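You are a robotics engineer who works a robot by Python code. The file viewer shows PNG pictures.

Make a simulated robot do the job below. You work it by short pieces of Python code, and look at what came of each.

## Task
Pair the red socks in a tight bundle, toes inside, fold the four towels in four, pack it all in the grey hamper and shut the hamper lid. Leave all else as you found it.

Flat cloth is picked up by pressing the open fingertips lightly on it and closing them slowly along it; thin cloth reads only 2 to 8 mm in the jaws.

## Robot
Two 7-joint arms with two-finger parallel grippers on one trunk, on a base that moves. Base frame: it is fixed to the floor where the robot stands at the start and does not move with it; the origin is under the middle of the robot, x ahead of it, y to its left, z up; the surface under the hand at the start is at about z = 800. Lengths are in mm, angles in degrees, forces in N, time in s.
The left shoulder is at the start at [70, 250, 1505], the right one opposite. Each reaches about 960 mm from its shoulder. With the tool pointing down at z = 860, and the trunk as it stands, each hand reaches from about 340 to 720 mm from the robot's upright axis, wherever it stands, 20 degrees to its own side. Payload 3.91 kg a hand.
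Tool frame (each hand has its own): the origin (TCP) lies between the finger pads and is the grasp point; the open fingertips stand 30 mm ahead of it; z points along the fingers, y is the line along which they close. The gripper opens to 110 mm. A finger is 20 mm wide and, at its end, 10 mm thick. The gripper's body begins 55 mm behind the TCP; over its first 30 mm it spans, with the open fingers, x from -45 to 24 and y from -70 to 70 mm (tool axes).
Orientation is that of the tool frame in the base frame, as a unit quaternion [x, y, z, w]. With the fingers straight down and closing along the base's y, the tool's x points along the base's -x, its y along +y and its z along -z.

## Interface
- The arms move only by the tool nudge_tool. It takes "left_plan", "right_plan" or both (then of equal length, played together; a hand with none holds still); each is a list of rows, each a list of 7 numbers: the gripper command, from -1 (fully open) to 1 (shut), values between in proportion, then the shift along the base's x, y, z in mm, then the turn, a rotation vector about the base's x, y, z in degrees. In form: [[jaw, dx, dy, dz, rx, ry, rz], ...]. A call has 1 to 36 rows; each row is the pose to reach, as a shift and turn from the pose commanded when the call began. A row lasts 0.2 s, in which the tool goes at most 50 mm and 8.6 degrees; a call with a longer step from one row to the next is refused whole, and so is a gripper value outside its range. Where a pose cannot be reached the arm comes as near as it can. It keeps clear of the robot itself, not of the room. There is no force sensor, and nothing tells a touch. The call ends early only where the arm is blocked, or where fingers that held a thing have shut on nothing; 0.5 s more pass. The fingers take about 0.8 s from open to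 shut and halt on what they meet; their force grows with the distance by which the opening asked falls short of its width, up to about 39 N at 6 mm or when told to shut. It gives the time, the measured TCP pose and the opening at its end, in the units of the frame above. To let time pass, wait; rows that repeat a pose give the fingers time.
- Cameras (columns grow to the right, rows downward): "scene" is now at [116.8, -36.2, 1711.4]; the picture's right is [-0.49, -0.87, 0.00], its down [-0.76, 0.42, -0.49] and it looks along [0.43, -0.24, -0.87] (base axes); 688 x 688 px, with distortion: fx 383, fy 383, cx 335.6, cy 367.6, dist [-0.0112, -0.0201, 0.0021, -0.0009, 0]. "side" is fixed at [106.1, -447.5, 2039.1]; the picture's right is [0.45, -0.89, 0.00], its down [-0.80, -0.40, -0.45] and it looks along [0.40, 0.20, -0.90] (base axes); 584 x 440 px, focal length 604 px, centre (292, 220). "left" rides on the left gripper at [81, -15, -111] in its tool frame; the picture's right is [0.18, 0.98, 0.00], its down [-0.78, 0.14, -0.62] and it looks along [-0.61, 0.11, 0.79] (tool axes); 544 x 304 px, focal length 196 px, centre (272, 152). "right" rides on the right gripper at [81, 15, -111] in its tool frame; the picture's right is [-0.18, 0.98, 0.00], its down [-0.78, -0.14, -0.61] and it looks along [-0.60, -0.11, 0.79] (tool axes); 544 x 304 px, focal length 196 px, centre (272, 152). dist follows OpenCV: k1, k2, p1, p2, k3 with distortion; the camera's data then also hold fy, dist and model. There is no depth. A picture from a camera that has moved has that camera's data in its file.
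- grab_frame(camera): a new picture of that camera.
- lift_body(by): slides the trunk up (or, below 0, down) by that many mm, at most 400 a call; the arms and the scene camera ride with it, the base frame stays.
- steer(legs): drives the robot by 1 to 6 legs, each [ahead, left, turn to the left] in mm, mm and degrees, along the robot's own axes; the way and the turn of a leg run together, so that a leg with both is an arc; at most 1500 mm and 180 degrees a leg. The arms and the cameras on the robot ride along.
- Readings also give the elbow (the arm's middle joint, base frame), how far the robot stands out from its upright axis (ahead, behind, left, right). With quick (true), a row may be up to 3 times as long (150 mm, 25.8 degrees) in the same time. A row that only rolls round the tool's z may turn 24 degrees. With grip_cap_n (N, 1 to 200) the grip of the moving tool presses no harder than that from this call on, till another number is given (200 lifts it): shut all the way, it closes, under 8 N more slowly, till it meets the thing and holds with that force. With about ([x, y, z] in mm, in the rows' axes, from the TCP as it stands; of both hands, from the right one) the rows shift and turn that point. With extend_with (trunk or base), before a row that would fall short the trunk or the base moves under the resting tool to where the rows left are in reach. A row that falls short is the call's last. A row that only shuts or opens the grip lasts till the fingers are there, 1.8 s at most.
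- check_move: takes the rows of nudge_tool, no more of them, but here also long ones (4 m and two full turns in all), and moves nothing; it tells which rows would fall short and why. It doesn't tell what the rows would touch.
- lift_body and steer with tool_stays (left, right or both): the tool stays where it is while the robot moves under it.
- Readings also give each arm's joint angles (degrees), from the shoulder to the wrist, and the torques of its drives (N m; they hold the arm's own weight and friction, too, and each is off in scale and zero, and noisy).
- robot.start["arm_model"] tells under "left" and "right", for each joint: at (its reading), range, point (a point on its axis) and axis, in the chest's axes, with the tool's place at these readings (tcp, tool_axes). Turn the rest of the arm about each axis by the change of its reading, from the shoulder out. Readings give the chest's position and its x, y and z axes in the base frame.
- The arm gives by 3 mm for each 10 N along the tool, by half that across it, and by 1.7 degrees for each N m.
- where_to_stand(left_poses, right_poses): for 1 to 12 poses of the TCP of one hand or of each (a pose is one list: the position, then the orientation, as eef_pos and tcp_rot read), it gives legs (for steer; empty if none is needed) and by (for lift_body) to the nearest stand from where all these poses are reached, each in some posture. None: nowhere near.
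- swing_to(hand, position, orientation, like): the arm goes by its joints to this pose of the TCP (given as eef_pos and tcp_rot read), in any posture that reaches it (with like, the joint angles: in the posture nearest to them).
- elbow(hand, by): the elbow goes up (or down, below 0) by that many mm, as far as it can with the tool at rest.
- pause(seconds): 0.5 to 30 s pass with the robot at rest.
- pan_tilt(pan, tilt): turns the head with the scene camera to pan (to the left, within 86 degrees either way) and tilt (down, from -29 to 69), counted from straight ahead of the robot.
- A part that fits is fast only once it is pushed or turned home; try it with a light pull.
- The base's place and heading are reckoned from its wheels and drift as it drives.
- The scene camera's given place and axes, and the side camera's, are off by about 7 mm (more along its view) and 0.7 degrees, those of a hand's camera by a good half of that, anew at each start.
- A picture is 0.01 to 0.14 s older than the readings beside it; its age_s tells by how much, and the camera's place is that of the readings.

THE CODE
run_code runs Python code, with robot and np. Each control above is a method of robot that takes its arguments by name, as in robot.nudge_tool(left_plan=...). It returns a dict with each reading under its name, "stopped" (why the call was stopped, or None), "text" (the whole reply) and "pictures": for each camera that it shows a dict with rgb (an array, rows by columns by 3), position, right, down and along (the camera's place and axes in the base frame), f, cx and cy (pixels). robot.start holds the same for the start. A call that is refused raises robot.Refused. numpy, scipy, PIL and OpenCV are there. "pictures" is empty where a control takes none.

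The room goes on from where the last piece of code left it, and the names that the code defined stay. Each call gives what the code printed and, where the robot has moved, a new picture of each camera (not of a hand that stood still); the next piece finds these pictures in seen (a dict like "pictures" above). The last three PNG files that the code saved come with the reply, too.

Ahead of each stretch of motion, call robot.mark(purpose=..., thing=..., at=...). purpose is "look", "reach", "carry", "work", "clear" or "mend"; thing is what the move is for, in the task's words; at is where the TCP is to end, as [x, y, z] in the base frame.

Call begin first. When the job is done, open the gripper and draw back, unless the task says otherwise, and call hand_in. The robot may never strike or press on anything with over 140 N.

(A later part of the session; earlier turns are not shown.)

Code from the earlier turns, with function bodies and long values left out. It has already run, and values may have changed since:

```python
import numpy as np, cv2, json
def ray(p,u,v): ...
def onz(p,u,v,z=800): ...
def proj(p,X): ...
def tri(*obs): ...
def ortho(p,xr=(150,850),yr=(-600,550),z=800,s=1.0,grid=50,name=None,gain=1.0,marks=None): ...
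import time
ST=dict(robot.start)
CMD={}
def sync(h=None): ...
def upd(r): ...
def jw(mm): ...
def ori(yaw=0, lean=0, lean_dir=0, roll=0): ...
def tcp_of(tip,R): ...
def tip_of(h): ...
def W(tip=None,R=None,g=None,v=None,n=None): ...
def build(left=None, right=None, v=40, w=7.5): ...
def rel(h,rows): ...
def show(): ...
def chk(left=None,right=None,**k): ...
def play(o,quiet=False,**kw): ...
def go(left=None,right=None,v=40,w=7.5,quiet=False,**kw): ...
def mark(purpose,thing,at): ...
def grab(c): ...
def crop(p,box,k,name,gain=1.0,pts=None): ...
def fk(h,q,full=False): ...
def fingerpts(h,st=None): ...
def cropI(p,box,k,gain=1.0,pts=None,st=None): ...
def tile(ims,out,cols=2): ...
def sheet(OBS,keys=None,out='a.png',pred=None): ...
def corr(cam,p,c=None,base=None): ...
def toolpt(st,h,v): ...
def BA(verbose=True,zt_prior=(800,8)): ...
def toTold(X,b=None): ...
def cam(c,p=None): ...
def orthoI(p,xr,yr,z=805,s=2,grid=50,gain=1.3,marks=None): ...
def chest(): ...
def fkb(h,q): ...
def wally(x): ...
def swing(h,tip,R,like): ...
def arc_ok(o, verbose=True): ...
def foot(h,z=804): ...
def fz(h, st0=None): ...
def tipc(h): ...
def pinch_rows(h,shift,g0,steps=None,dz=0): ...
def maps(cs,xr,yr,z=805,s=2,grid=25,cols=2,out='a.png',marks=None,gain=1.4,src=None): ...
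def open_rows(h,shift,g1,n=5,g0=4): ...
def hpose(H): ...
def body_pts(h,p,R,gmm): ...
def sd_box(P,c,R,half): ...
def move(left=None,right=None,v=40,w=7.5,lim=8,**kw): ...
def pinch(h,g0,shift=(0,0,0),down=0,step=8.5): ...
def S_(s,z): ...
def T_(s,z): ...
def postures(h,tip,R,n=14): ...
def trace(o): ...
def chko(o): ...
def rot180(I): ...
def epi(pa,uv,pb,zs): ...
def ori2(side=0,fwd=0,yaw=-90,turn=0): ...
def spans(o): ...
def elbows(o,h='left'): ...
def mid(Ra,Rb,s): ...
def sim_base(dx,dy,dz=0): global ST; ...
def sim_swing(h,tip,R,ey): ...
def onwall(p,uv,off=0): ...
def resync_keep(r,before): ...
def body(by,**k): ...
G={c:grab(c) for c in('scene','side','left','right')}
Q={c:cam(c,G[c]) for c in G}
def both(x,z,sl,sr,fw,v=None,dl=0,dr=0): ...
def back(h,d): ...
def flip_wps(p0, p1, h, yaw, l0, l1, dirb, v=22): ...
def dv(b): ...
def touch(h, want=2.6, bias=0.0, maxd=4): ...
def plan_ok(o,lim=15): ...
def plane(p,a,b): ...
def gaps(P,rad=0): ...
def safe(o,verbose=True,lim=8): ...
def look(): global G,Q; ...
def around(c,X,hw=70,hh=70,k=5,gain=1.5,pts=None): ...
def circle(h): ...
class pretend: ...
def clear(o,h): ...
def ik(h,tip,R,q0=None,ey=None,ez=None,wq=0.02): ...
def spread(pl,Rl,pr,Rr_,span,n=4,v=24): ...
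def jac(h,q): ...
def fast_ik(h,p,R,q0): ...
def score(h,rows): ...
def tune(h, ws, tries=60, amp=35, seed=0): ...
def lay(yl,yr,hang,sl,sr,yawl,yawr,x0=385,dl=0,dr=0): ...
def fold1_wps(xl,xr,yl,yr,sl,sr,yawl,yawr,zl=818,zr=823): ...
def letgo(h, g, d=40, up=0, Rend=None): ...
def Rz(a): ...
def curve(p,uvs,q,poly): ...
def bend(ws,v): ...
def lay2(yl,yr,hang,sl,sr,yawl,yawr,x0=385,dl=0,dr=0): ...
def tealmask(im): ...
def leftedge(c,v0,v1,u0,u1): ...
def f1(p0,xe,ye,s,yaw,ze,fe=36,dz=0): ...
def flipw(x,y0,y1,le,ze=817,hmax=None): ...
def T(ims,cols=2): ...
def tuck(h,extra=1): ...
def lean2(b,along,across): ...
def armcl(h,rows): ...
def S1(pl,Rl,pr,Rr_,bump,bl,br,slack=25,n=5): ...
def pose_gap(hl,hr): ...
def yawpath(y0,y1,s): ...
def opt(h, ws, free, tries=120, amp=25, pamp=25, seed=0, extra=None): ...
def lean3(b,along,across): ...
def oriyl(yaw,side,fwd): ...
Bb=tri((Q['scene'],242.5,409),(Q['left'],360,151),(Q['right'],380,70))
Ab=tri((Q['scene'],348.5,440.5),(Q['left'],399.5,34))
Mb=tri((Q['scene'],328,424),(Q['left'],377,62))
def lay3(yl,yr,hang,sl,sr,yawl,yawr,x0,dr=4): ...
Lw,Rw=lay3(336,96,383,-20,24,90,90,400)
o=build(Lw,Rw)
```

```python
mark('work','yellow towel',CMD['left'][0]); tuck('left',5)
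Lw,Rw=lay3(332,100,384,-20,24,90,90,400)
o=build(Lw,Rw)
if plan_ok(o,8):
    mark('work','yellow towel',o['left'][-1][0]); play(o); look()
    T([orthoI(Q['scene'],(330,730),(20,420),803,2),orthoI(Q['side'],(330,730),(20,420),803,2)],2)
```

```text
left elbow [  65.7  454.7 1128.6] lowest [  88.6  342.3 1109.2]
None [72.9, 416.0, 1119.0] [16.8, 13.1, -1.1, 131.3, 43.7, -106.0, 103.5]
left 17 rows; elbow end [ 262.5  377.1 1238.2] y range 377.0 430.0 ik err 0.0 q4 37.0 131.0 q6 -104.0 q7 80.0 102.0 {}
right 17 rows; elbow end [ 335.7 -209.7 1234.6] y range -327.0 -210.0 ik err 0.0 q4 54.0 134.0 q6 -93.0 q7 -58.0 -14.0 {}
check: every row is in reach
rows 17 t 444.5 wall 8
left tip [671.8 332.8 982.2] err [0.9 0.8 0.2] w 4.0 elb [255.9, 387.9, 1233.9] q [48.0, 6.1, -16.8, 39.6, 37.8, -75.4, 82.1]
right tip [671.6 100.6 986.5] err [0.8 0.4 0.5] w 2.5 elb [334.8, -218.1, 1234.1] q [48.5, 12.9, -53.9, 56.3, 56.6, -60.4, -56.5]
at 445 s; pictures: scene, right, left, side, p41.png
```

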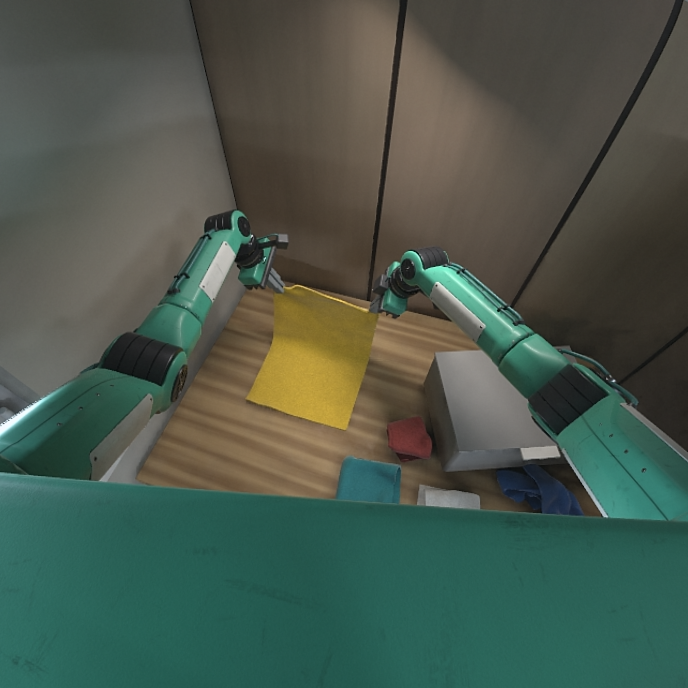

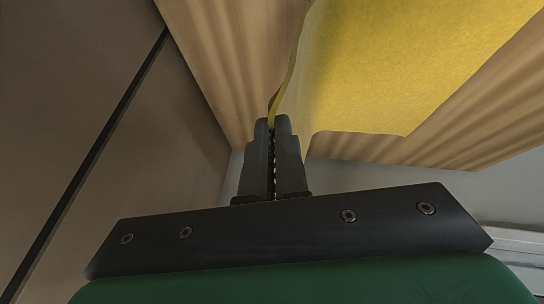

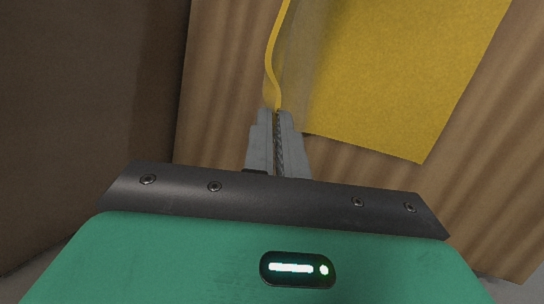

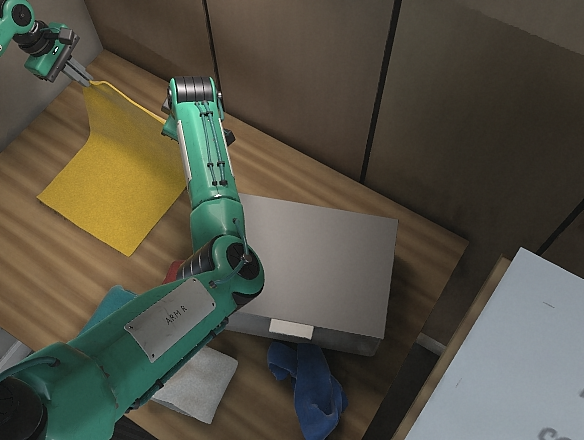

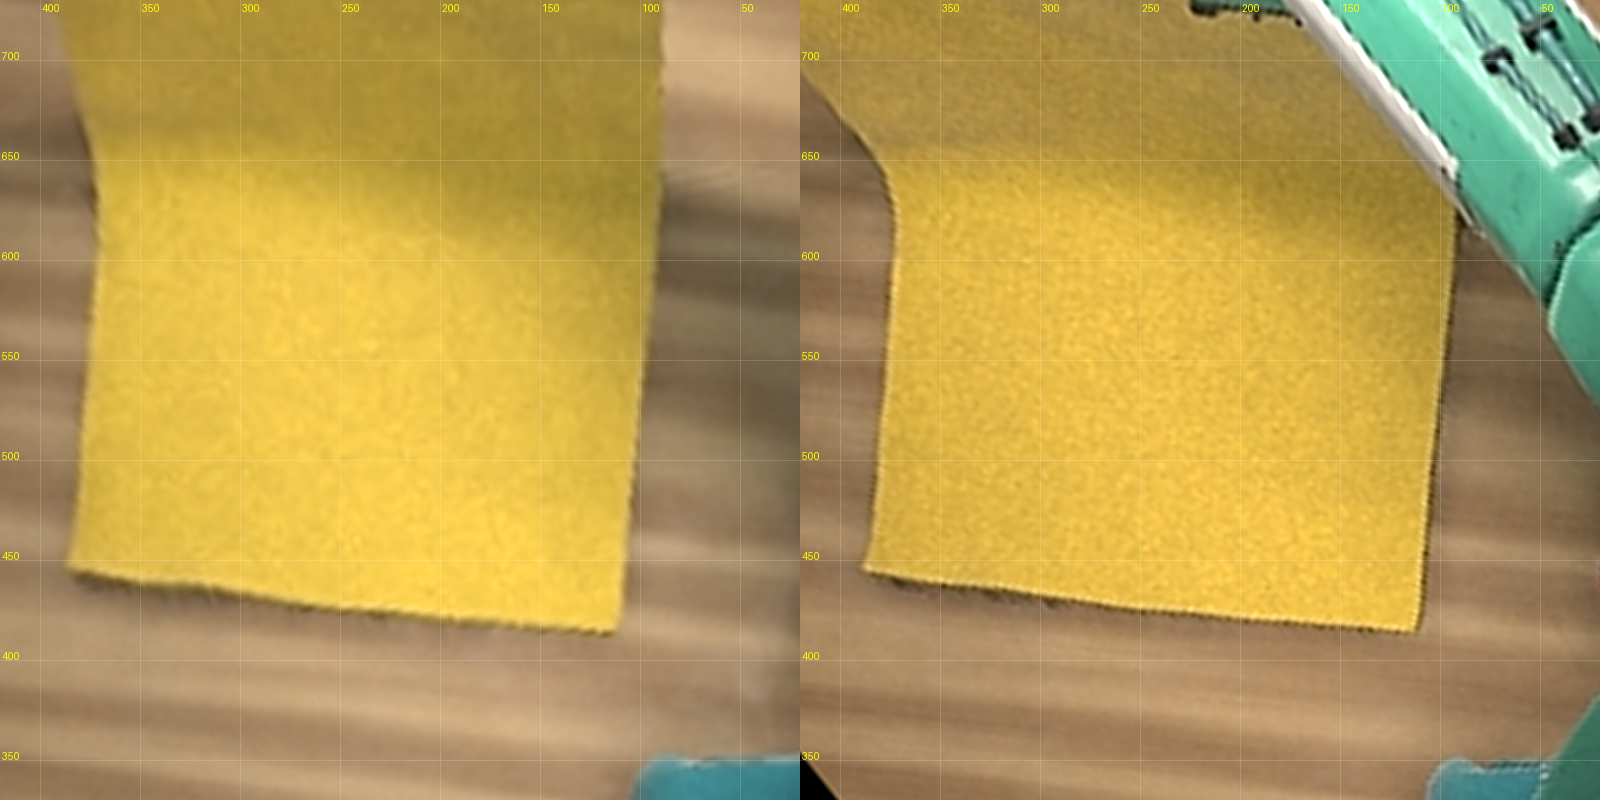

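```python
Lw=f1(tipc('left'),475,360,-19,86,818,fe=33); Rw=f1(tipc('right'),453.5,127.5,23,86,824,fe=33)
o=build(Lw,Rw); print(spans(o).round())
if plan_ok(o,8):
    mark('work','yellow towel',o['left'][-1][0]); play(o); look()
    T([orthoI(Q['scene'],(360,700),(60,430),806,2.2),orthoI(Q['side'],(360,700),(60,430),806,2.2),cropI(G['left'],(150,0,420,190),3,1.3),cropI(G['right'],(150,0,420,190),3,1.3)],2)
```

```text
[232. 232. 232. 232. 233. 233. 233. 233. 233. 233. 234. 234. 234. 234.]
left 14 rows; elbow end [   8.4  419.4 1103.3] y range 398.0 427.0 ik err 0.0 q4 48.0 77.0 q6 -77.0 q7 65.0 83.0 {'hand-table': (30, 13), 'arm-sill': (35, 13)}
right 14 rows; elbow end [ 157.1 -255.6 1113.7] y range -270.0 -228.0 ik err 0.0 q4 62.0 83.0 q6 -60.0 q7 -51.0 -21.0 {'hand-table': (39, 13)}
check: every row is in reach
rows 14 t 448.1 wall 6
left tip [474.7 360.6 818.8] err [-0.4  0.6  0.8] w 3.7 elb [4.9, 418.9, 1104.9] q [6.7, 15.6, -12.8, 71.8, 44.7, -46.3, 65.7]
right tip [453.6 127.9 824.9] err [0.3 0.2 0.9] w 2.5 elb [160.0, -260.0, 1115.9] q [17.0, 15.6, -60.2, 77.5, 1.8, -38.5, -20.5]
at 448 s; pictures: scene, right, left, side, p42.png
```

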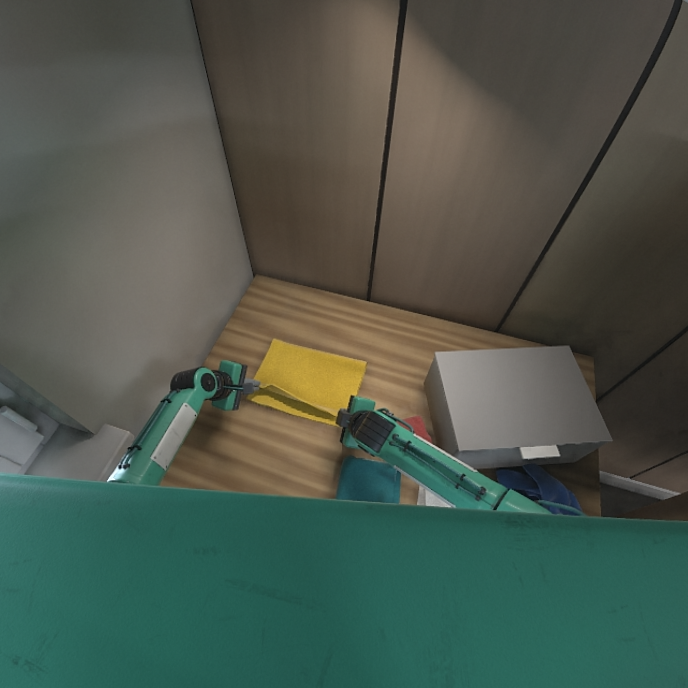

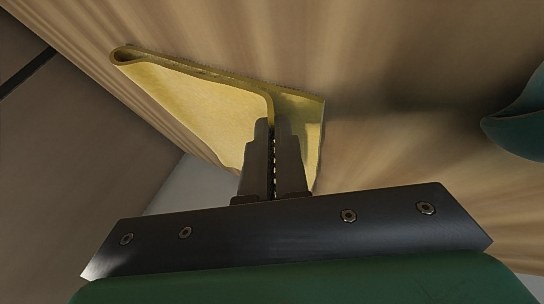

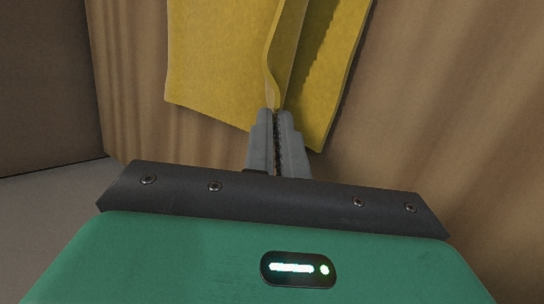

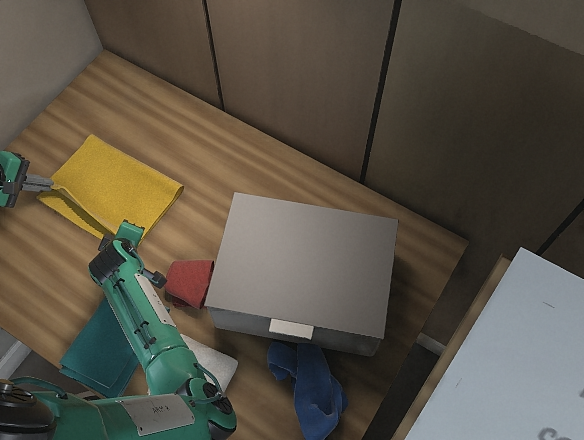

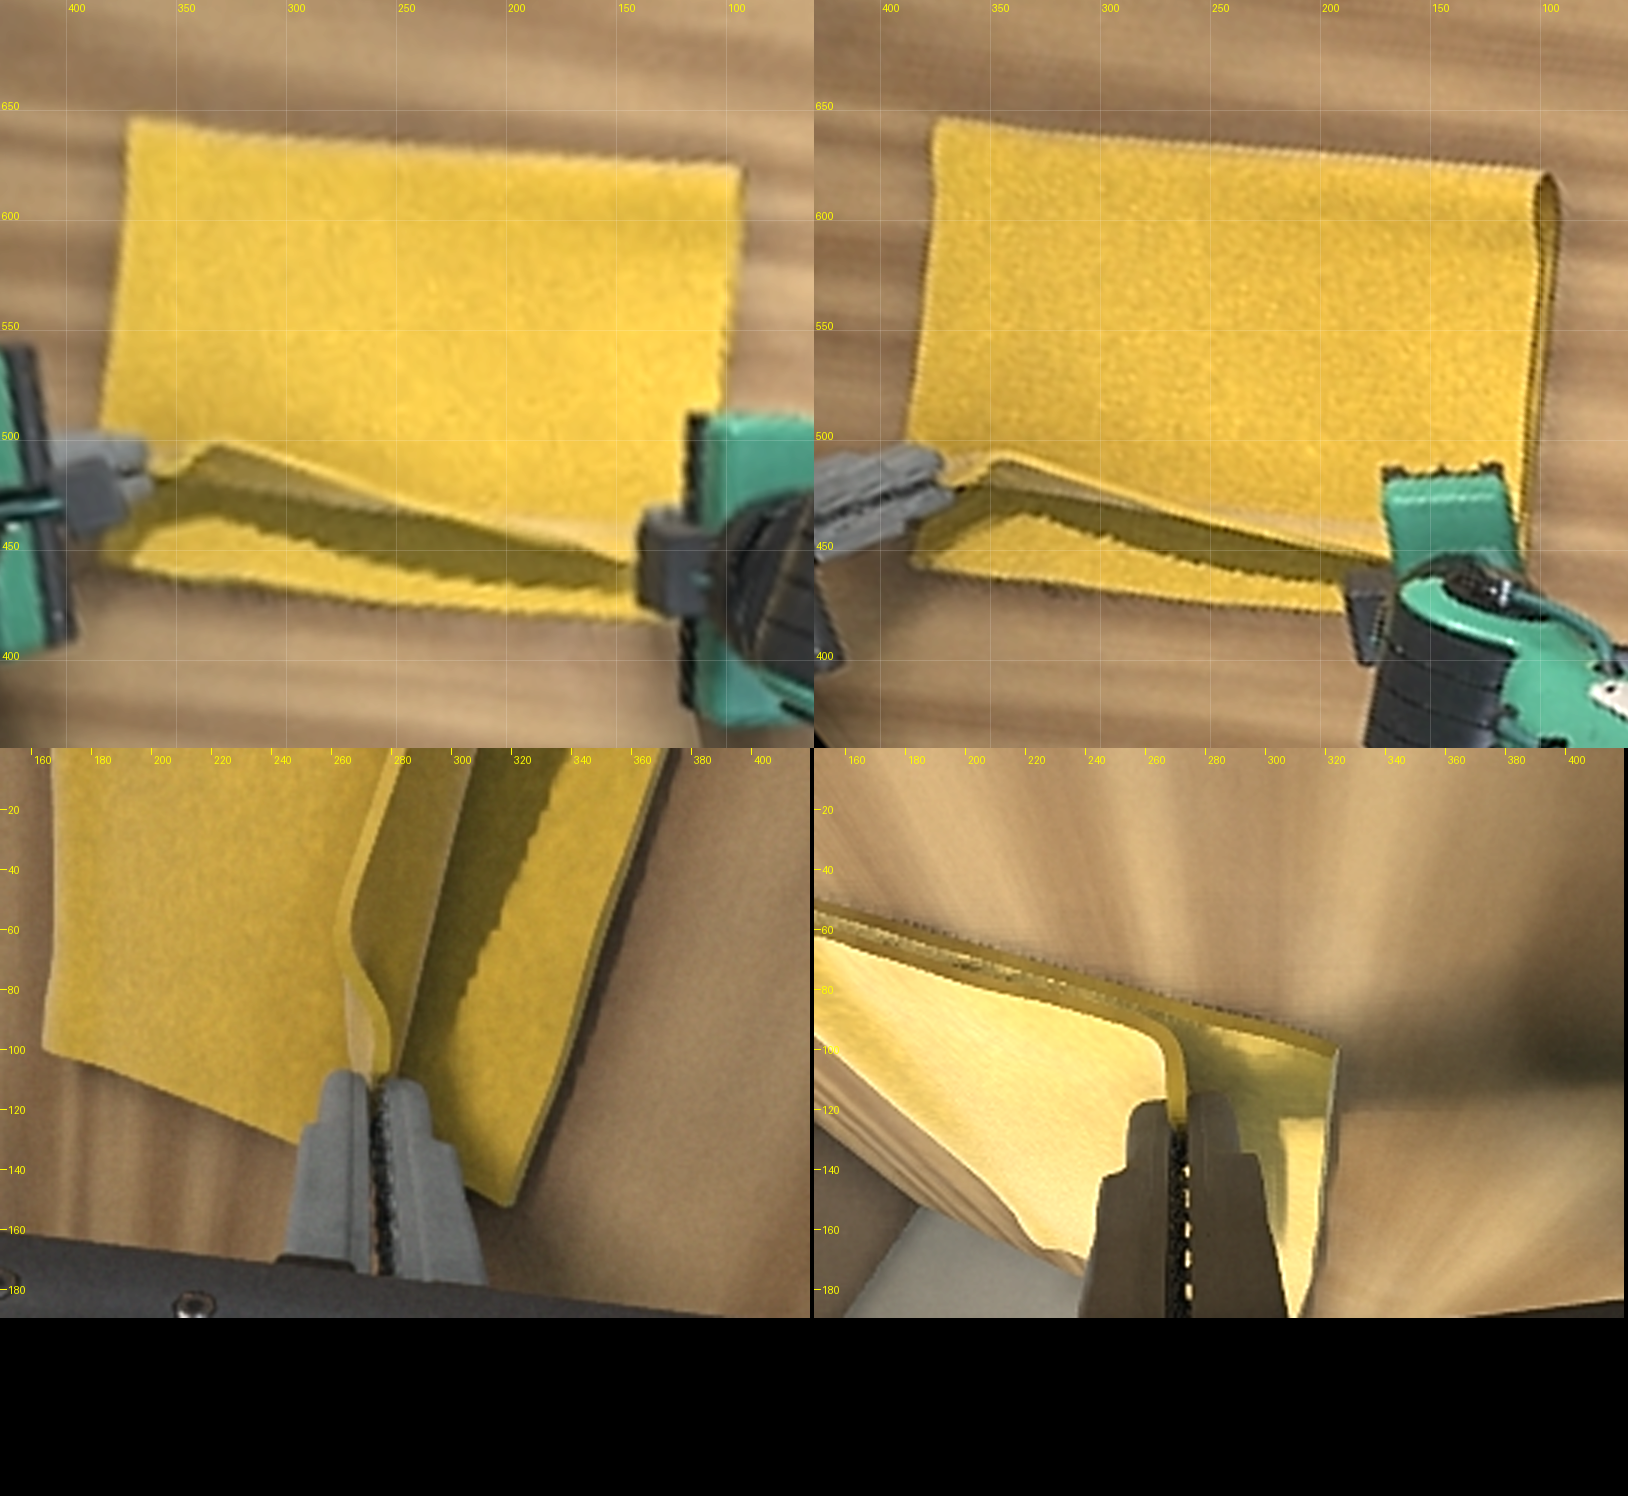

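```python
u=dv(-5); tl=tipc('left')-13*u+[0,1,-5]; tr=tipc('right')-10*u+[0,-1,-5]
Rl_=ori2(-19,42,86); Rr_=ori2(23,40,86)
o=build([W(tl,Rl_,v=8)],[W(tr,Rr_,v=8)])
if safe(o,lim=8):
    mark('work','yellow towel',o['left'][-1][0]); play(o,quiet=True)
    Lw=letgo('left',20,34,up=6)(tipc('left'),3.7); Rw=letgo('right',20,34,up=6)(tipc('right'),2.5)
    Lw.append(W([455,385,885],ori(62,30,-15),g=40,v=24)); Rw.append(W([400,55,915],ori2(20,36,70),g=30,v=28))
    o=build(Lw,Rw)
    if safe(o,lim=8):
        mark('clear','yellow towel',o['left'][-1][0]); play(o); look()
        T([orthoI(Q['scene'],(360,700),(60,430),806,2.2),orthoI(Q['side'],(360,700),(60,430),806,2.2)],2)
```

```text
left 2 rows; elbow end [ -22.4  420.2 1101.4] y range 420.0 420.0 ik err 0.0 q4 71.0 72.0 q6 -41.0 q7 55.0 61.0 {'hand-table': (9, 1), 'arm-sill': (29, 1)}
right 2 rows; elbow end [ 125.2 -249.9 1104.7] y range -253.0 -250.0 ik err 0.0 q4 76.0 77.0 q6 -36.0 q7 -18.0 -16.0 {'hand-table': (21, 1)}
left 8 rows; elbow end [ -18.3  449.2 1111.3] y range 419.0 449.0 ik err 0.0 q4 71.0 89.0 q6 -58.0 q7 55.0 67.0 {'hand-table': (11, 0), 'arm-sill': (20, 3)}
right 8 rows; elbow end [  82.1 -332.3 1118.8] y range -332.0 -250.0 ik err 0.0 q4 76.0 104.0 q6 -52.0 q7 -17.0 -10.0 {'hand-table': (22, 0)}
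NOT SAFE
at 449 s; pictures: scene, right, left, side
```

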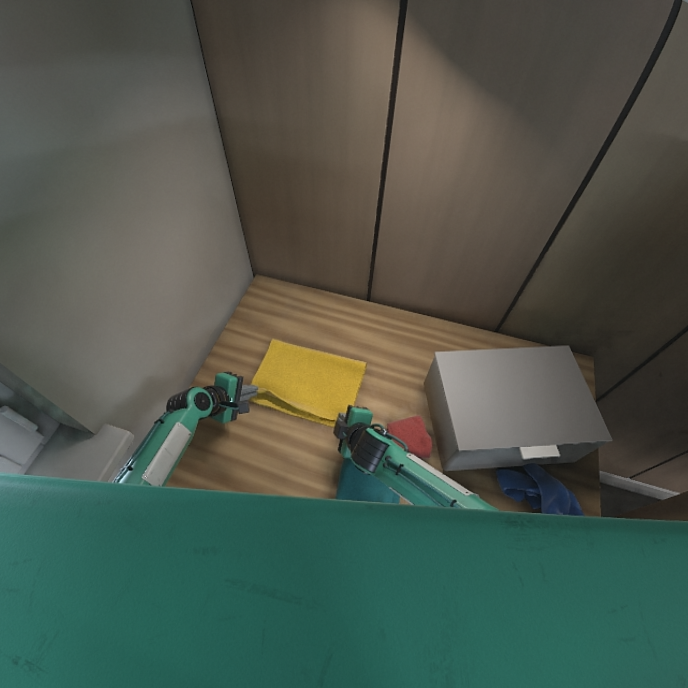

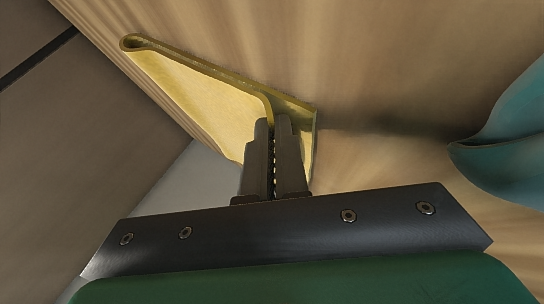

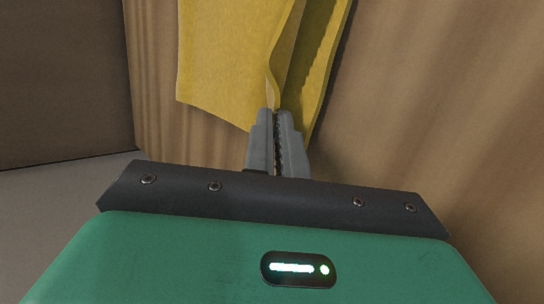

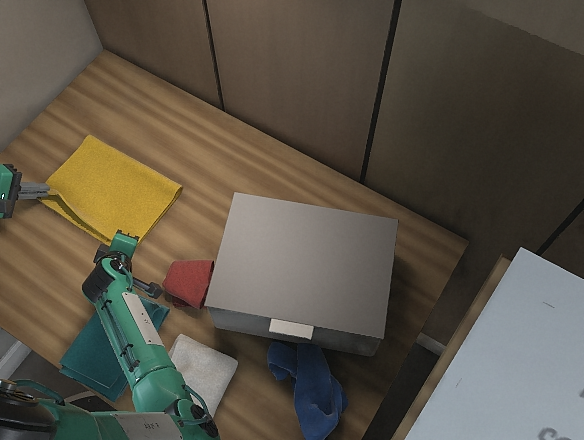

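```python
bF=-95
RF=ori(-5,7,-50)
Lw=letgo('left',20,22,up=12)(tipc('left'),3.7)
Lw+= [W([462,362,872],ori(66,32,-14),g=30,v=22),W([485,355,890],ori(32,19,-20),g=45),W([520,356,880],RF,g=57)]
Rw=letgo('right',20,32,up=8)(tipc('right'),2.5)
Rw+=[W([415,90,890],ori2(20,37,70),g=24,v=24),W([400,55,930],ori2(15,33,45)),W([385,20,960],ori2(10,30,20))]
Lw=opt('left',Lw,[2,3],tries=80,amp=14,pamp=12)
o=build(Lw,Rw); print(plan_ok(o,8))
```

```text
[[ 18. -17.  18. -12.  -9.  -5.]
 [  4. -22.  -4.  -7.   6.  -3.]] ({'cl': 26, 'ce': 71, 'err': np.float64(0.1), 'jm': np.float64(14.4), 'q6': 23, 'tot': 448, 'sw': 9, 'el': array([ 134.,  362., 1132.]), 'q': array([ 25.,   4.,  -9.,  64.,  13., -84.,  -7.])}, 21)
left 23 rows; elbow end [ 134.   363.2 1131.9] y range 225.0 428.0 ik err 0.0 q4 64.0 91.0 q6 -84.0 q7 -7.0 67.0 {'hand-table': (11, 0), 'arm-sill': (25, 3)}
right 23 rows; elbow end [  -3.1 -255.  1093.2] y range -292.0 -250.0 ik err 0.0 q4 76.0 114.0 q6 -72.0 q7 -17.0 19.0 {'hand-table': (23, 0)}
check: every row is in reach
True
at 449 s; pictures: scene, side
```

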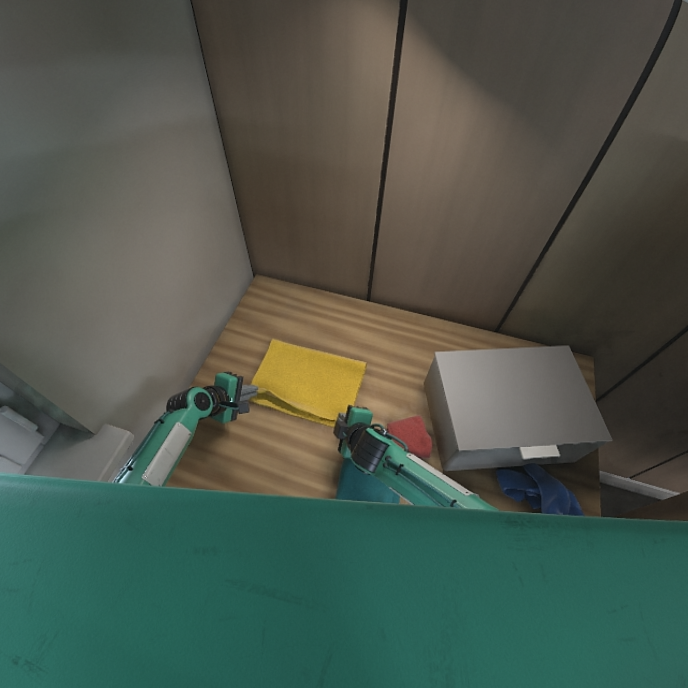

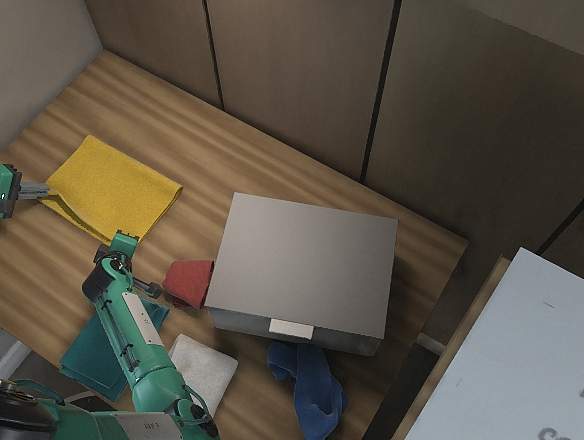

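```python
L0=letgo('left',20,22,up=12)(tipc('left'),3.7)
for nm,tail in (('a',[W([462,360,872],ori(76,32,-5),g=30,v=22),W([490,350,888],ori(42,20,5),g=45),W([520,356,880],RF,g=57)]),
 ('b',[W([465,356,872],ori(72,30,8),g=30,v=22),W([495,350,888],ori(35,17,20),g=45),W([520,356,880],RF,g=57)]),
 ('c',[W([470,356,872],ori(84,26,0),g=30,v=22),W([505,352,888],ori(55,12,-10),g=45),W([520,356,880],RF,g=57)]),
 ('d',[W([462,356,872],ori(60,40,10),g=30,v=22),W([492,350,888],ori(15,30,15),g=45),W([520,356,880],RF,g=57)])):
    o=build(L0+tail,Rw); E=elbows(o); print(nm,len(E),E[:,1].round().astype(int).tolist(),armcl('left',o['left']))
```

```text
a 19 [419, 419, 423, 428, 414, 397, 383, 395, 404, 413, 419, 425, 433, 440, 446, 450, 452, 453, 451] {'cl': 26, 'ce': 52, 'err': np.float64(1.3), 'jm': np.float64(14.0), 'q6': 36, 'tot': 322, 'sw': 39, 'el': array([ 146.,  451., 1164.]), 'q': array([ 31.,  18., -36.,  64.,  36., -77.,   8.])}
b 19 [419, 419, 424, 428, 412, 396, 381, 372, 384, 395, 404, 410, 416, 423, 431, 437, 441, 443, 444] {'cl': 27, 'ce': 60, 'err': np.float64(0.8), 'jm': np.float64(14.9), 'q6': 36, 'tot': 341, 'sw': 36, 'el': array([ 143.,  444., 1159.]), 'q': array([ 30.,  17., -33.,  64.,  33., -78.,   6.])}
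c 20 [419, 419, 424, 429, 409, 389, 373, 376, 387, 396, 402, 408, 415, 422, 428, 433, 437, 441, 444, 447] {'cl': 26, 'ce': 56, 'err': np.float64(0.5), 'jm': np.float64(15.7), 'q6': 36, 'tot': 339, 'sw': 37, 'el': array([ 144.,  448., 1161.]), 'q': array([ 30.,  18., -34.,  64.,  34., -77.,   7.])}
d 20 [419, 419, 424, 428, 417, 403, 388, 373, 359, 372, 388, 401, 413, 423, 431, 440, 446, 448, 447, 441] {'cl': 26, 'ce': 59, 'err': np.float64(1.0), 'jm': np.float64(12.1), 'q6': 36, 'tot': 347, 'sw': 35, 'el': array([ 143.,  441., 1158.]), 'q': array([ 29.,  17., -32.,  64.,  33., -78.,   6.])}
at 449 s; pictures: none, as the robot has not moved
```

```python
tail=[W([465,356,872],ori(72,30,8),g=30,v=22),W([495,350,888],ori(35,17,20),g=45),W([520,356,880],RF,g=57)]
o=build(L0+tail,Rw)
if plan_ok(o,8):
    mark('clear','yellow towel',o['left'][-1][0]); play(o); look()
    T([orthoI(Q['scene'],(360,700),(60,430),806,2.2),orthoI(Q['side'],(360,700),(60,430),806,2.2),orthoI(Q['left'],(360,700),(60,430),806,2.2)],3)
```

```text
left 19 rows; elbow end [ 143.5  443.5 1159.1] y range 372.0 444.0 ik err 0.0 q4 64.0 87.0 q6 -78.0 q7 6.0 79.0 {'hand-table': (11, 0), 'arm-sill': (25, 3)}
right 19 rows; elbow end [  -3.2 -254.9 1093.2] y range -293.0 -250.0 ik err 0.0 q4 76.0 114.0 q6 -72.0 q7 -17.0 19.0 {'hand-table': (23, 0)}
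check: every row is in reach
rows 19 t 453.9 wall 3
left tip [520.4 356.7 880.5] err [0.5 0.8 0.5] w 57.7 elb [142.1, 450.1, 1162.0] q [29.8, 18.3, -34.8, 65.1, 35.1, -77.5, 7.6]
right tip [385.1  19.7 960.4] err [ 0.1 -0.4  0.4] w 22.3 elb [-0.0, -262.9, 1093.9] q [-7.7, 11.8, -31.3, 114.5, -6.2, -72.3, 19.6]
at 454 s; pictures: scene, right, left, side
```

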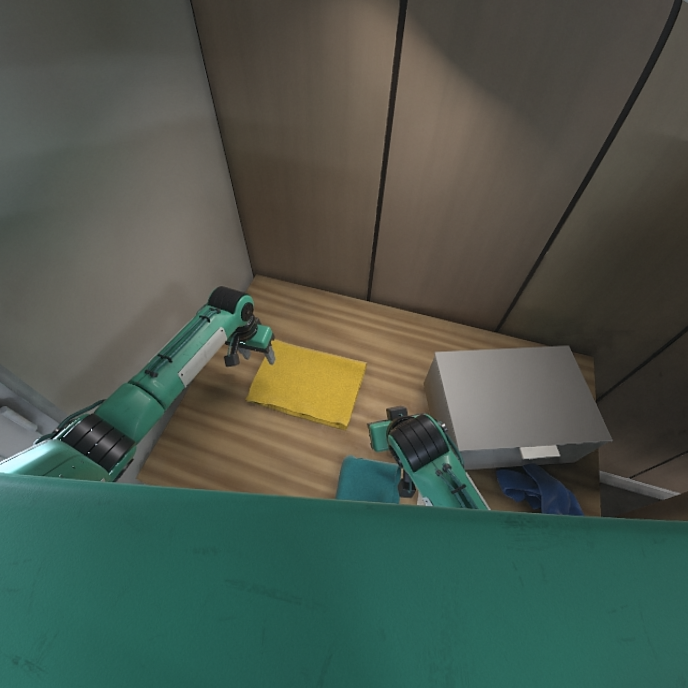

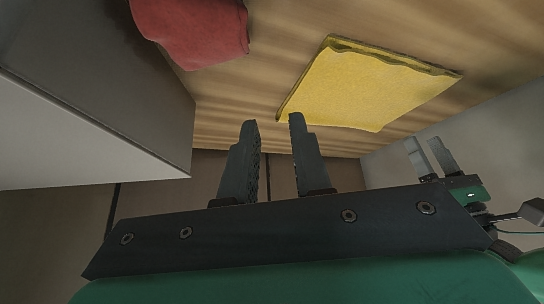

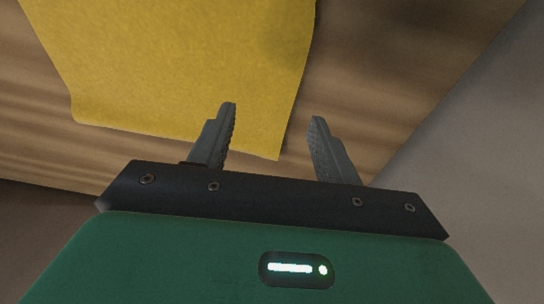

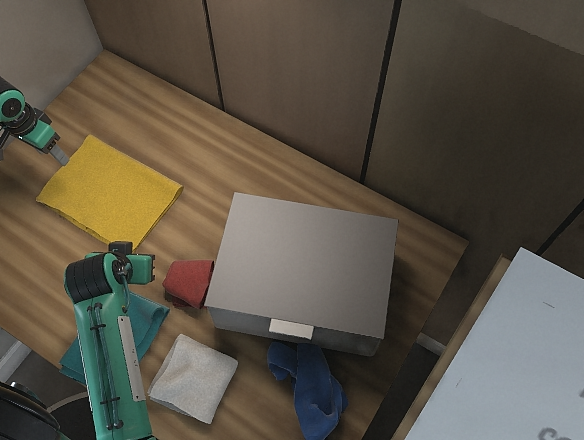

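```python
T([orthoI(Q['scene'],(380,680),(60,420),806,1.8),orthoI(Q['side'],(380,680),(60,420),806,1.8),orthoI(Q['left'],(380,680),(60,420),806,1.8),cropI(G['right'],(260,15,480,145),3,1.3)],2)
```

```text
at 454 s; pictures: p44.png
```

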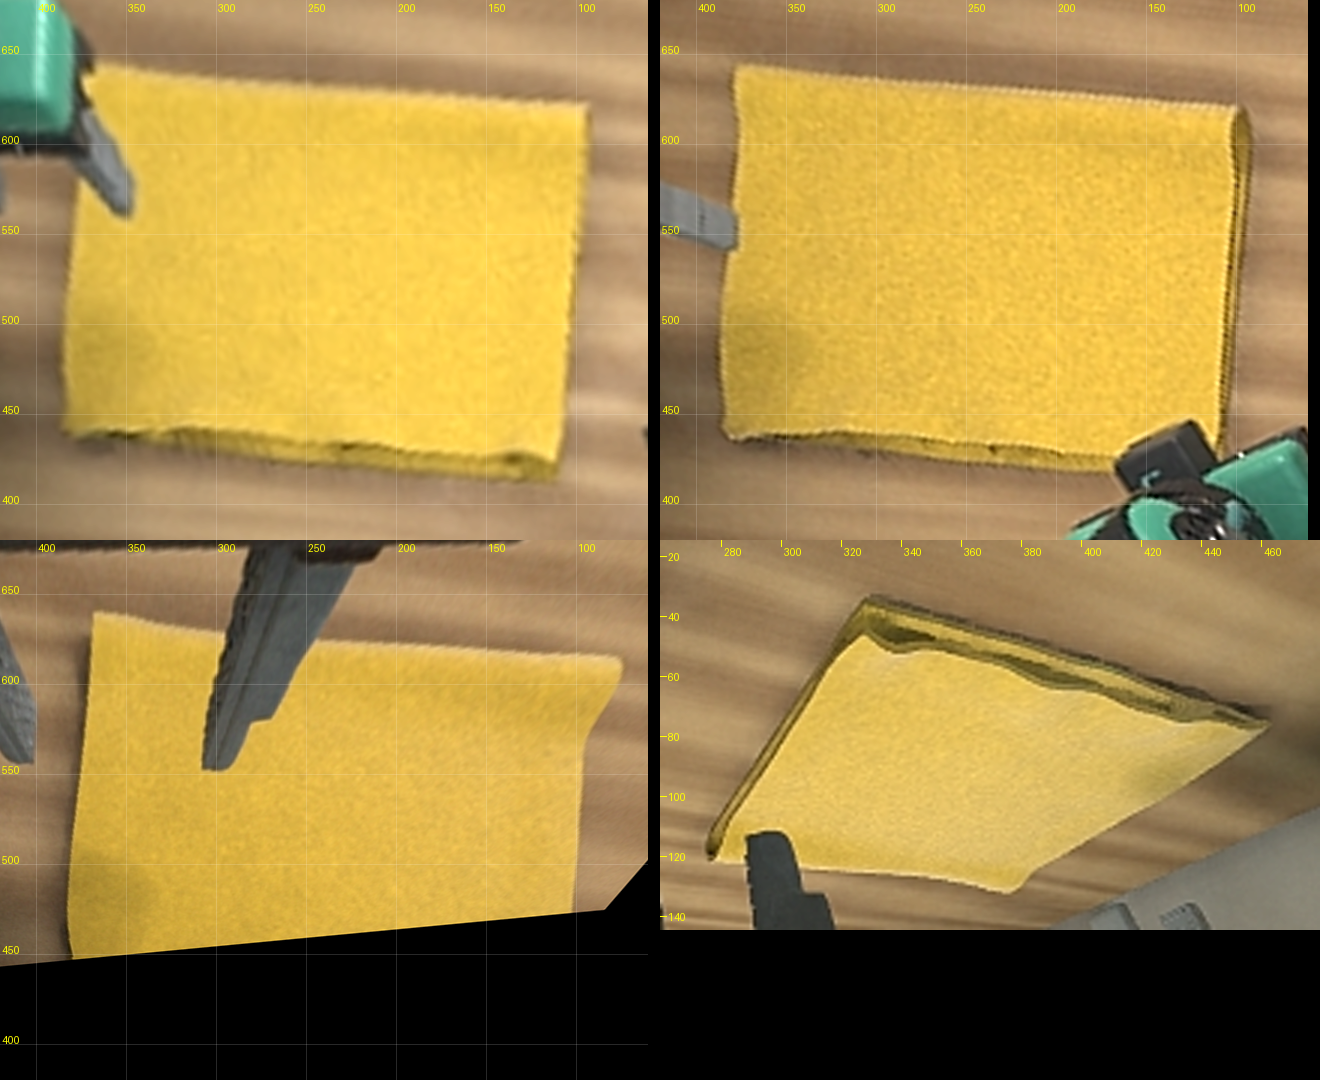

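```python
Rn=np.array([415,111,802.]); Rf=np.array([618,93,805.])
ch0=list(ST['chest position'])
for dz in(-50,-80):
    ST['chest position']=[ch0[0],ch0[1],ch0[2]+dz]
    for lac,rac in((6,5),(9,7)):
        print(dz,lac,rac)
        pose_gap((Rn+26*dv(40),lean2(40,6,lac),46,np.array([10,0,0,80,0,-70,-50.])),(Rf+22*dv(130),lean2(130,6,rac),46,np.array([30,0,-10,50,0,-60,0.])))
ST['chest position']=ch0
```

```text
-50 6 5
  left [  9. -13. -19.  74. -11. -79. -36.] 0.0 hand {} arm {}
  right [ 44. -12. -11.  25.   7. -67. -19.] 0.0 hand {} arm {}
  gap 15 45 68 74
-50 9 7
  left [  7. -13. -18.  76. -10. -77. -38.] 0.0 hand {} arm {}
  right [ 41. -11. -11.  30.   8. -67. -19.] 0.0 hand {} arm {}
  gap 17 54 74 77
-80 6 5
  left [  8. -13. -20.  79. -11. -84. -36.] 0.0 hand {} arm {}
  right [ 40. -11. -13.  36.   7. -75. -17.] 0.0 hand {} arm {}
  gap 15 39 68 74
-80 9 7
  left [  7. -13. -19.  81. -10. -81. -38.] 0.0 hand {} arm {}
  right [ 39. -10. -13.  39.   8. -74. -17.] 0.0 hand {} arm {}
  gap 17 49 74 77
at 454 s; pictures: none, as the robot has not moved
```

```python
ST['chest position']=[ch0[0],ch0[1],ch0[2]-70]
for bl,br,lac,rac in((55,122,6,5),(65,115,6,4),(65,130,6,4),(75,125,6,3),(58,112,8,4)):
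    print(bl,br,lac,rac)
    pose_gap((Rn+26*dv(45),lean2(bl,6,lac),46,np.array([10,0,0,80,0,-70,-50.])),(Rf+22*dv(127),lean2(br,6,rac),46,np.array([30,0,-10,50,0,-60,0.])))
ST['chest position']=ch0
```

```text
55 122 6 5
  left [  8. -14. -20.  77. -14. -83. -21.] 0.0 hand {} arm {}
  right [ 40. -11. -11.  34.   6. -72. -10.] 0.0 hand {} arm {}
  gap 32 33 83 56
65 115 6 4
  left [  9. -14. -21.  77. -15. -83. -10.] 0.0 hand {} arm {}
  right [ 40. -12. -10.  34.   4. -72.  -3.] 0.0 hand {} arm {}
  gap 33 26 81 43
65 130 6 4
  left [  9. -14. -21.  77. -15. -83. -10.] 0.0 hand {} arm {}
  right [ 43. -12. -12.  31.   7. -72. -18.] 0.0 hand {} arm {}
  gap 45 33 88 69
75 125 6 3
  left [  9. -15. -21.  76. -16. -84.   1.] 0.0 hand {} arm {}
  right [ 43. -12. -11.  30.   6. -72. -12.] 0.0 hand {} arm {}
  gap 42 27 85 57
58 112 8 4
  left [  7. -14. -20.  79. -14. -81. -18.] 0.0 hand {} arm {}
  right [ 40. -12. -10.  35.   4. -72.   0.] 0.0 hand {} arm {}
  gap 35 35 84 47
at 454 s; pictures: none, as the robot has not moved
```

```python
bl,br=55,126; RL=lean2(bl,6,7); RR=lean2(br,6,5)
cl=Rn+20*dv(45); cr=Rf+19*dv(128)
Lw=[W([470,240,905],mid(CMD['left'][1],RL,.5),g=52),W([cl[0],cl[1],908],RL,g=47)]
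Rw=[W([510,45,950],mid(CMD['right'][1],RR,.6),g=40),W([cr[0],cr[1],912],RR,g=47)]
o=build(Lw,Rw)
if plan_ok(o,10):
    mark('reach','yellow towel',o['left'][-1][0]-[0,0,70])
    if play(o,quiet=True):
        body(-70); show(); look()
        T([orthoI(Q['left'],(370,480),(70,180),806,6,grid=10),orthoI(Q['right'],(555,665),(50,160),808,6,grid=10),cropI(G['left'],(170,20,380,190),3,1.3),cropI(G['right'],(170,20,380,190),3,1.3)],2)
```

```text
left 7 rows; elbow end [ 125.8  377.2 1130.4] y range 377.0 446.0 ik err 0.0 q4 70.0 84.0 q6 -86.0 q7 9.0 11.0 {}
right 7 rows; elbow end [ 288.1 -102.9 1197.1] y range -249.0 -103.0 ik err 0.0 q4 43.0 109.0 q6 -85.0 q7 -7.0 15.0 {}
hands gap 13
check: every row is in reach
None [-73.7, 51.6, 1416.0]
left tip [429.7 125.8 840. ] err [0.5 0.5 2. ] w 48.7 elb [127.0, 381.9, 1061.9] q [25.3, 9.4, -56.7, 85.5, 18.5, -86.6, 11.4]
right tip [605.8 107.4 842.9] err [-0.5 -0.6  0.9] w 45.3 elb [284.8, -110.0, 1121.0] q [39.7, -4.4, -28.2, 46.3, 21.0, -79.4, -5.8]
at 458 s; pictures: scene, right, left, side, p45.png
```

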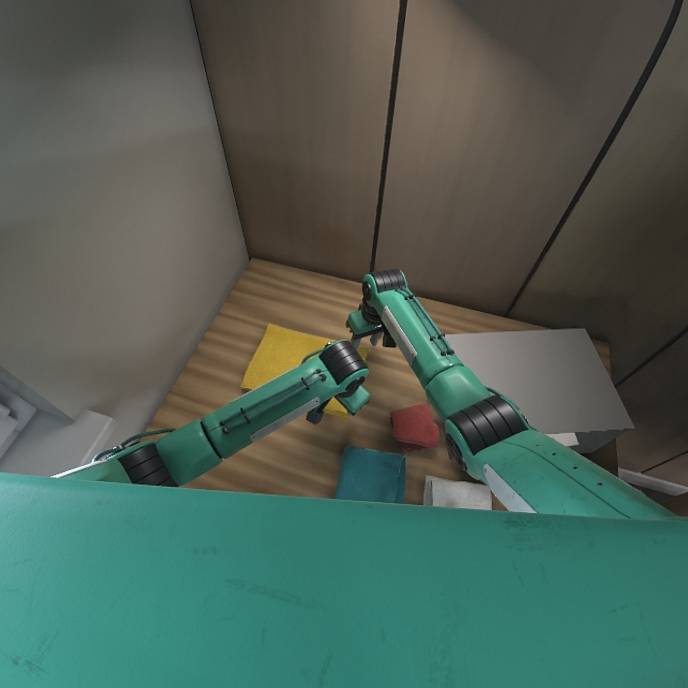

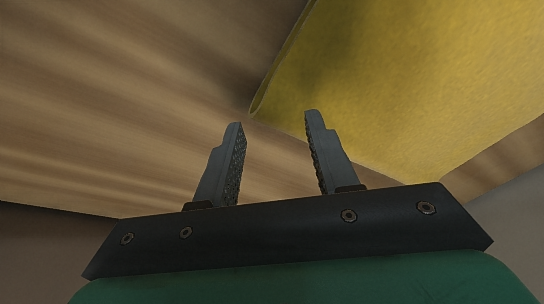

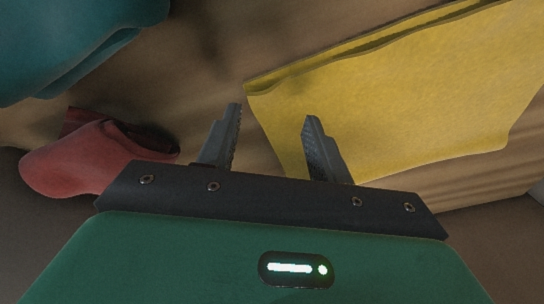

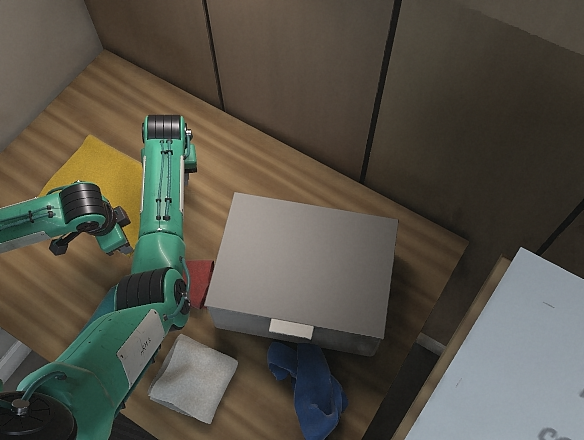

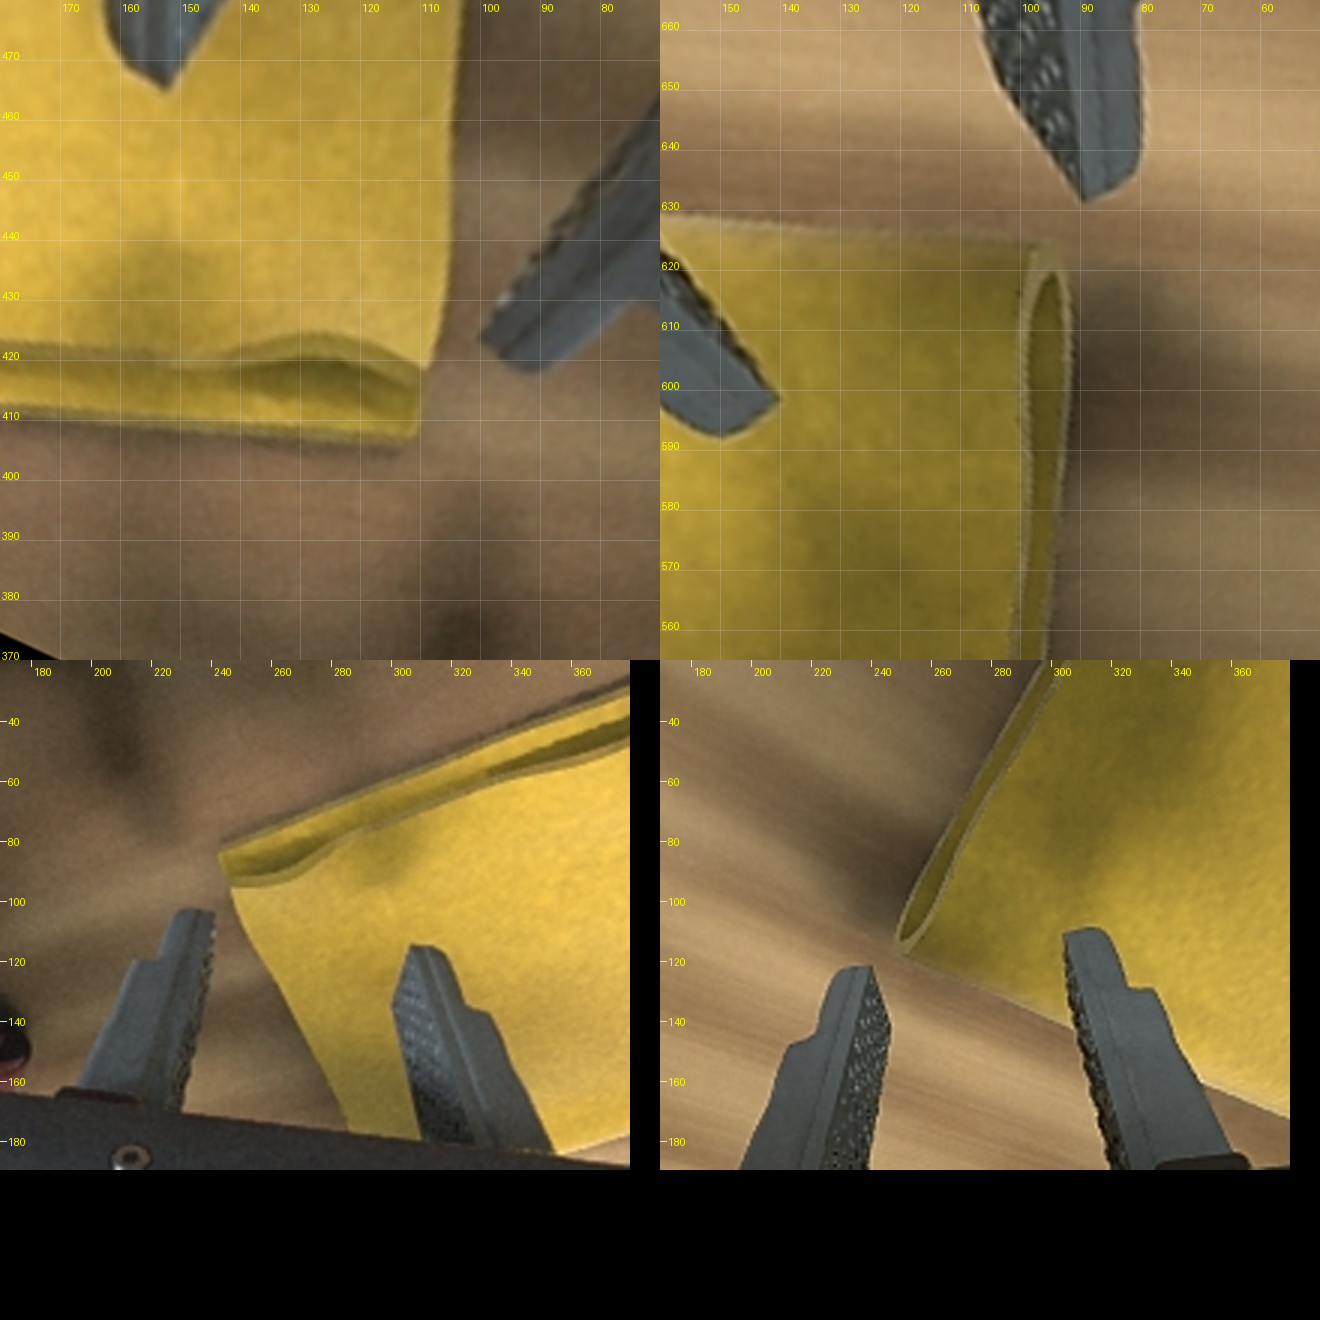

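```python
cl=np.array([425.5,123,801.0]); cr=np.array([607.5,108,805.0])
mark('reach','yellow towel',tcp_of(cl,RL))
if move([W(cl+[0,0,10],v=16),W(cl,v=7)],[W(cr+[0,0,10],v=16),W(cr,v=7)],lim=8):
    dl,el=touch('left'); dr,er=touch('right',bias=.5); print(dl,el,dr,er)
    look(); T([cropI(G['left'],(190,40,360,180),4,1.3),cropI(G['right'],(190,40,360,180),4,1.3)],2)
```

```text
left 4 rows; elbow end [ 123.2  373.1 1057.6] y range 373.0 378.0 ik err 0.0 q4 79.0 82.0 q6 -84.0 q7 11.0 11.0 {}
right 4 rows; elbow end [ 296.1  -91.  1136.7] y range -100.0 -91.0 ik err 0.0 q4 34.0 40.0 q6 -76.0 q7 -9.0 -7.0 {}
hands gap 38
rows 4 t 460.0 wall 2
left tip [425.7 123.1 802. ] err [0.1 0.1 1. ] w 48.7 elb [120.0, 372.9, 1057.2] q [24.1, 8.4, -57.6, 80.2, 17.0, -81.4, 11.0]
right tip [607.5 108.2 807.5] err [0.1 0.1 2.5] w 45.3 elb [292.0, -97.0, 1130.9] q [41.5, -6.2, -27.9, 36.5, 21.3, -72.4, -8.1]
1.6124500925155645 0.9875499074844356 0.6217063913885341 1.978293608611466
at 460 s; pictures: scene, right, left, side, p46.png
```

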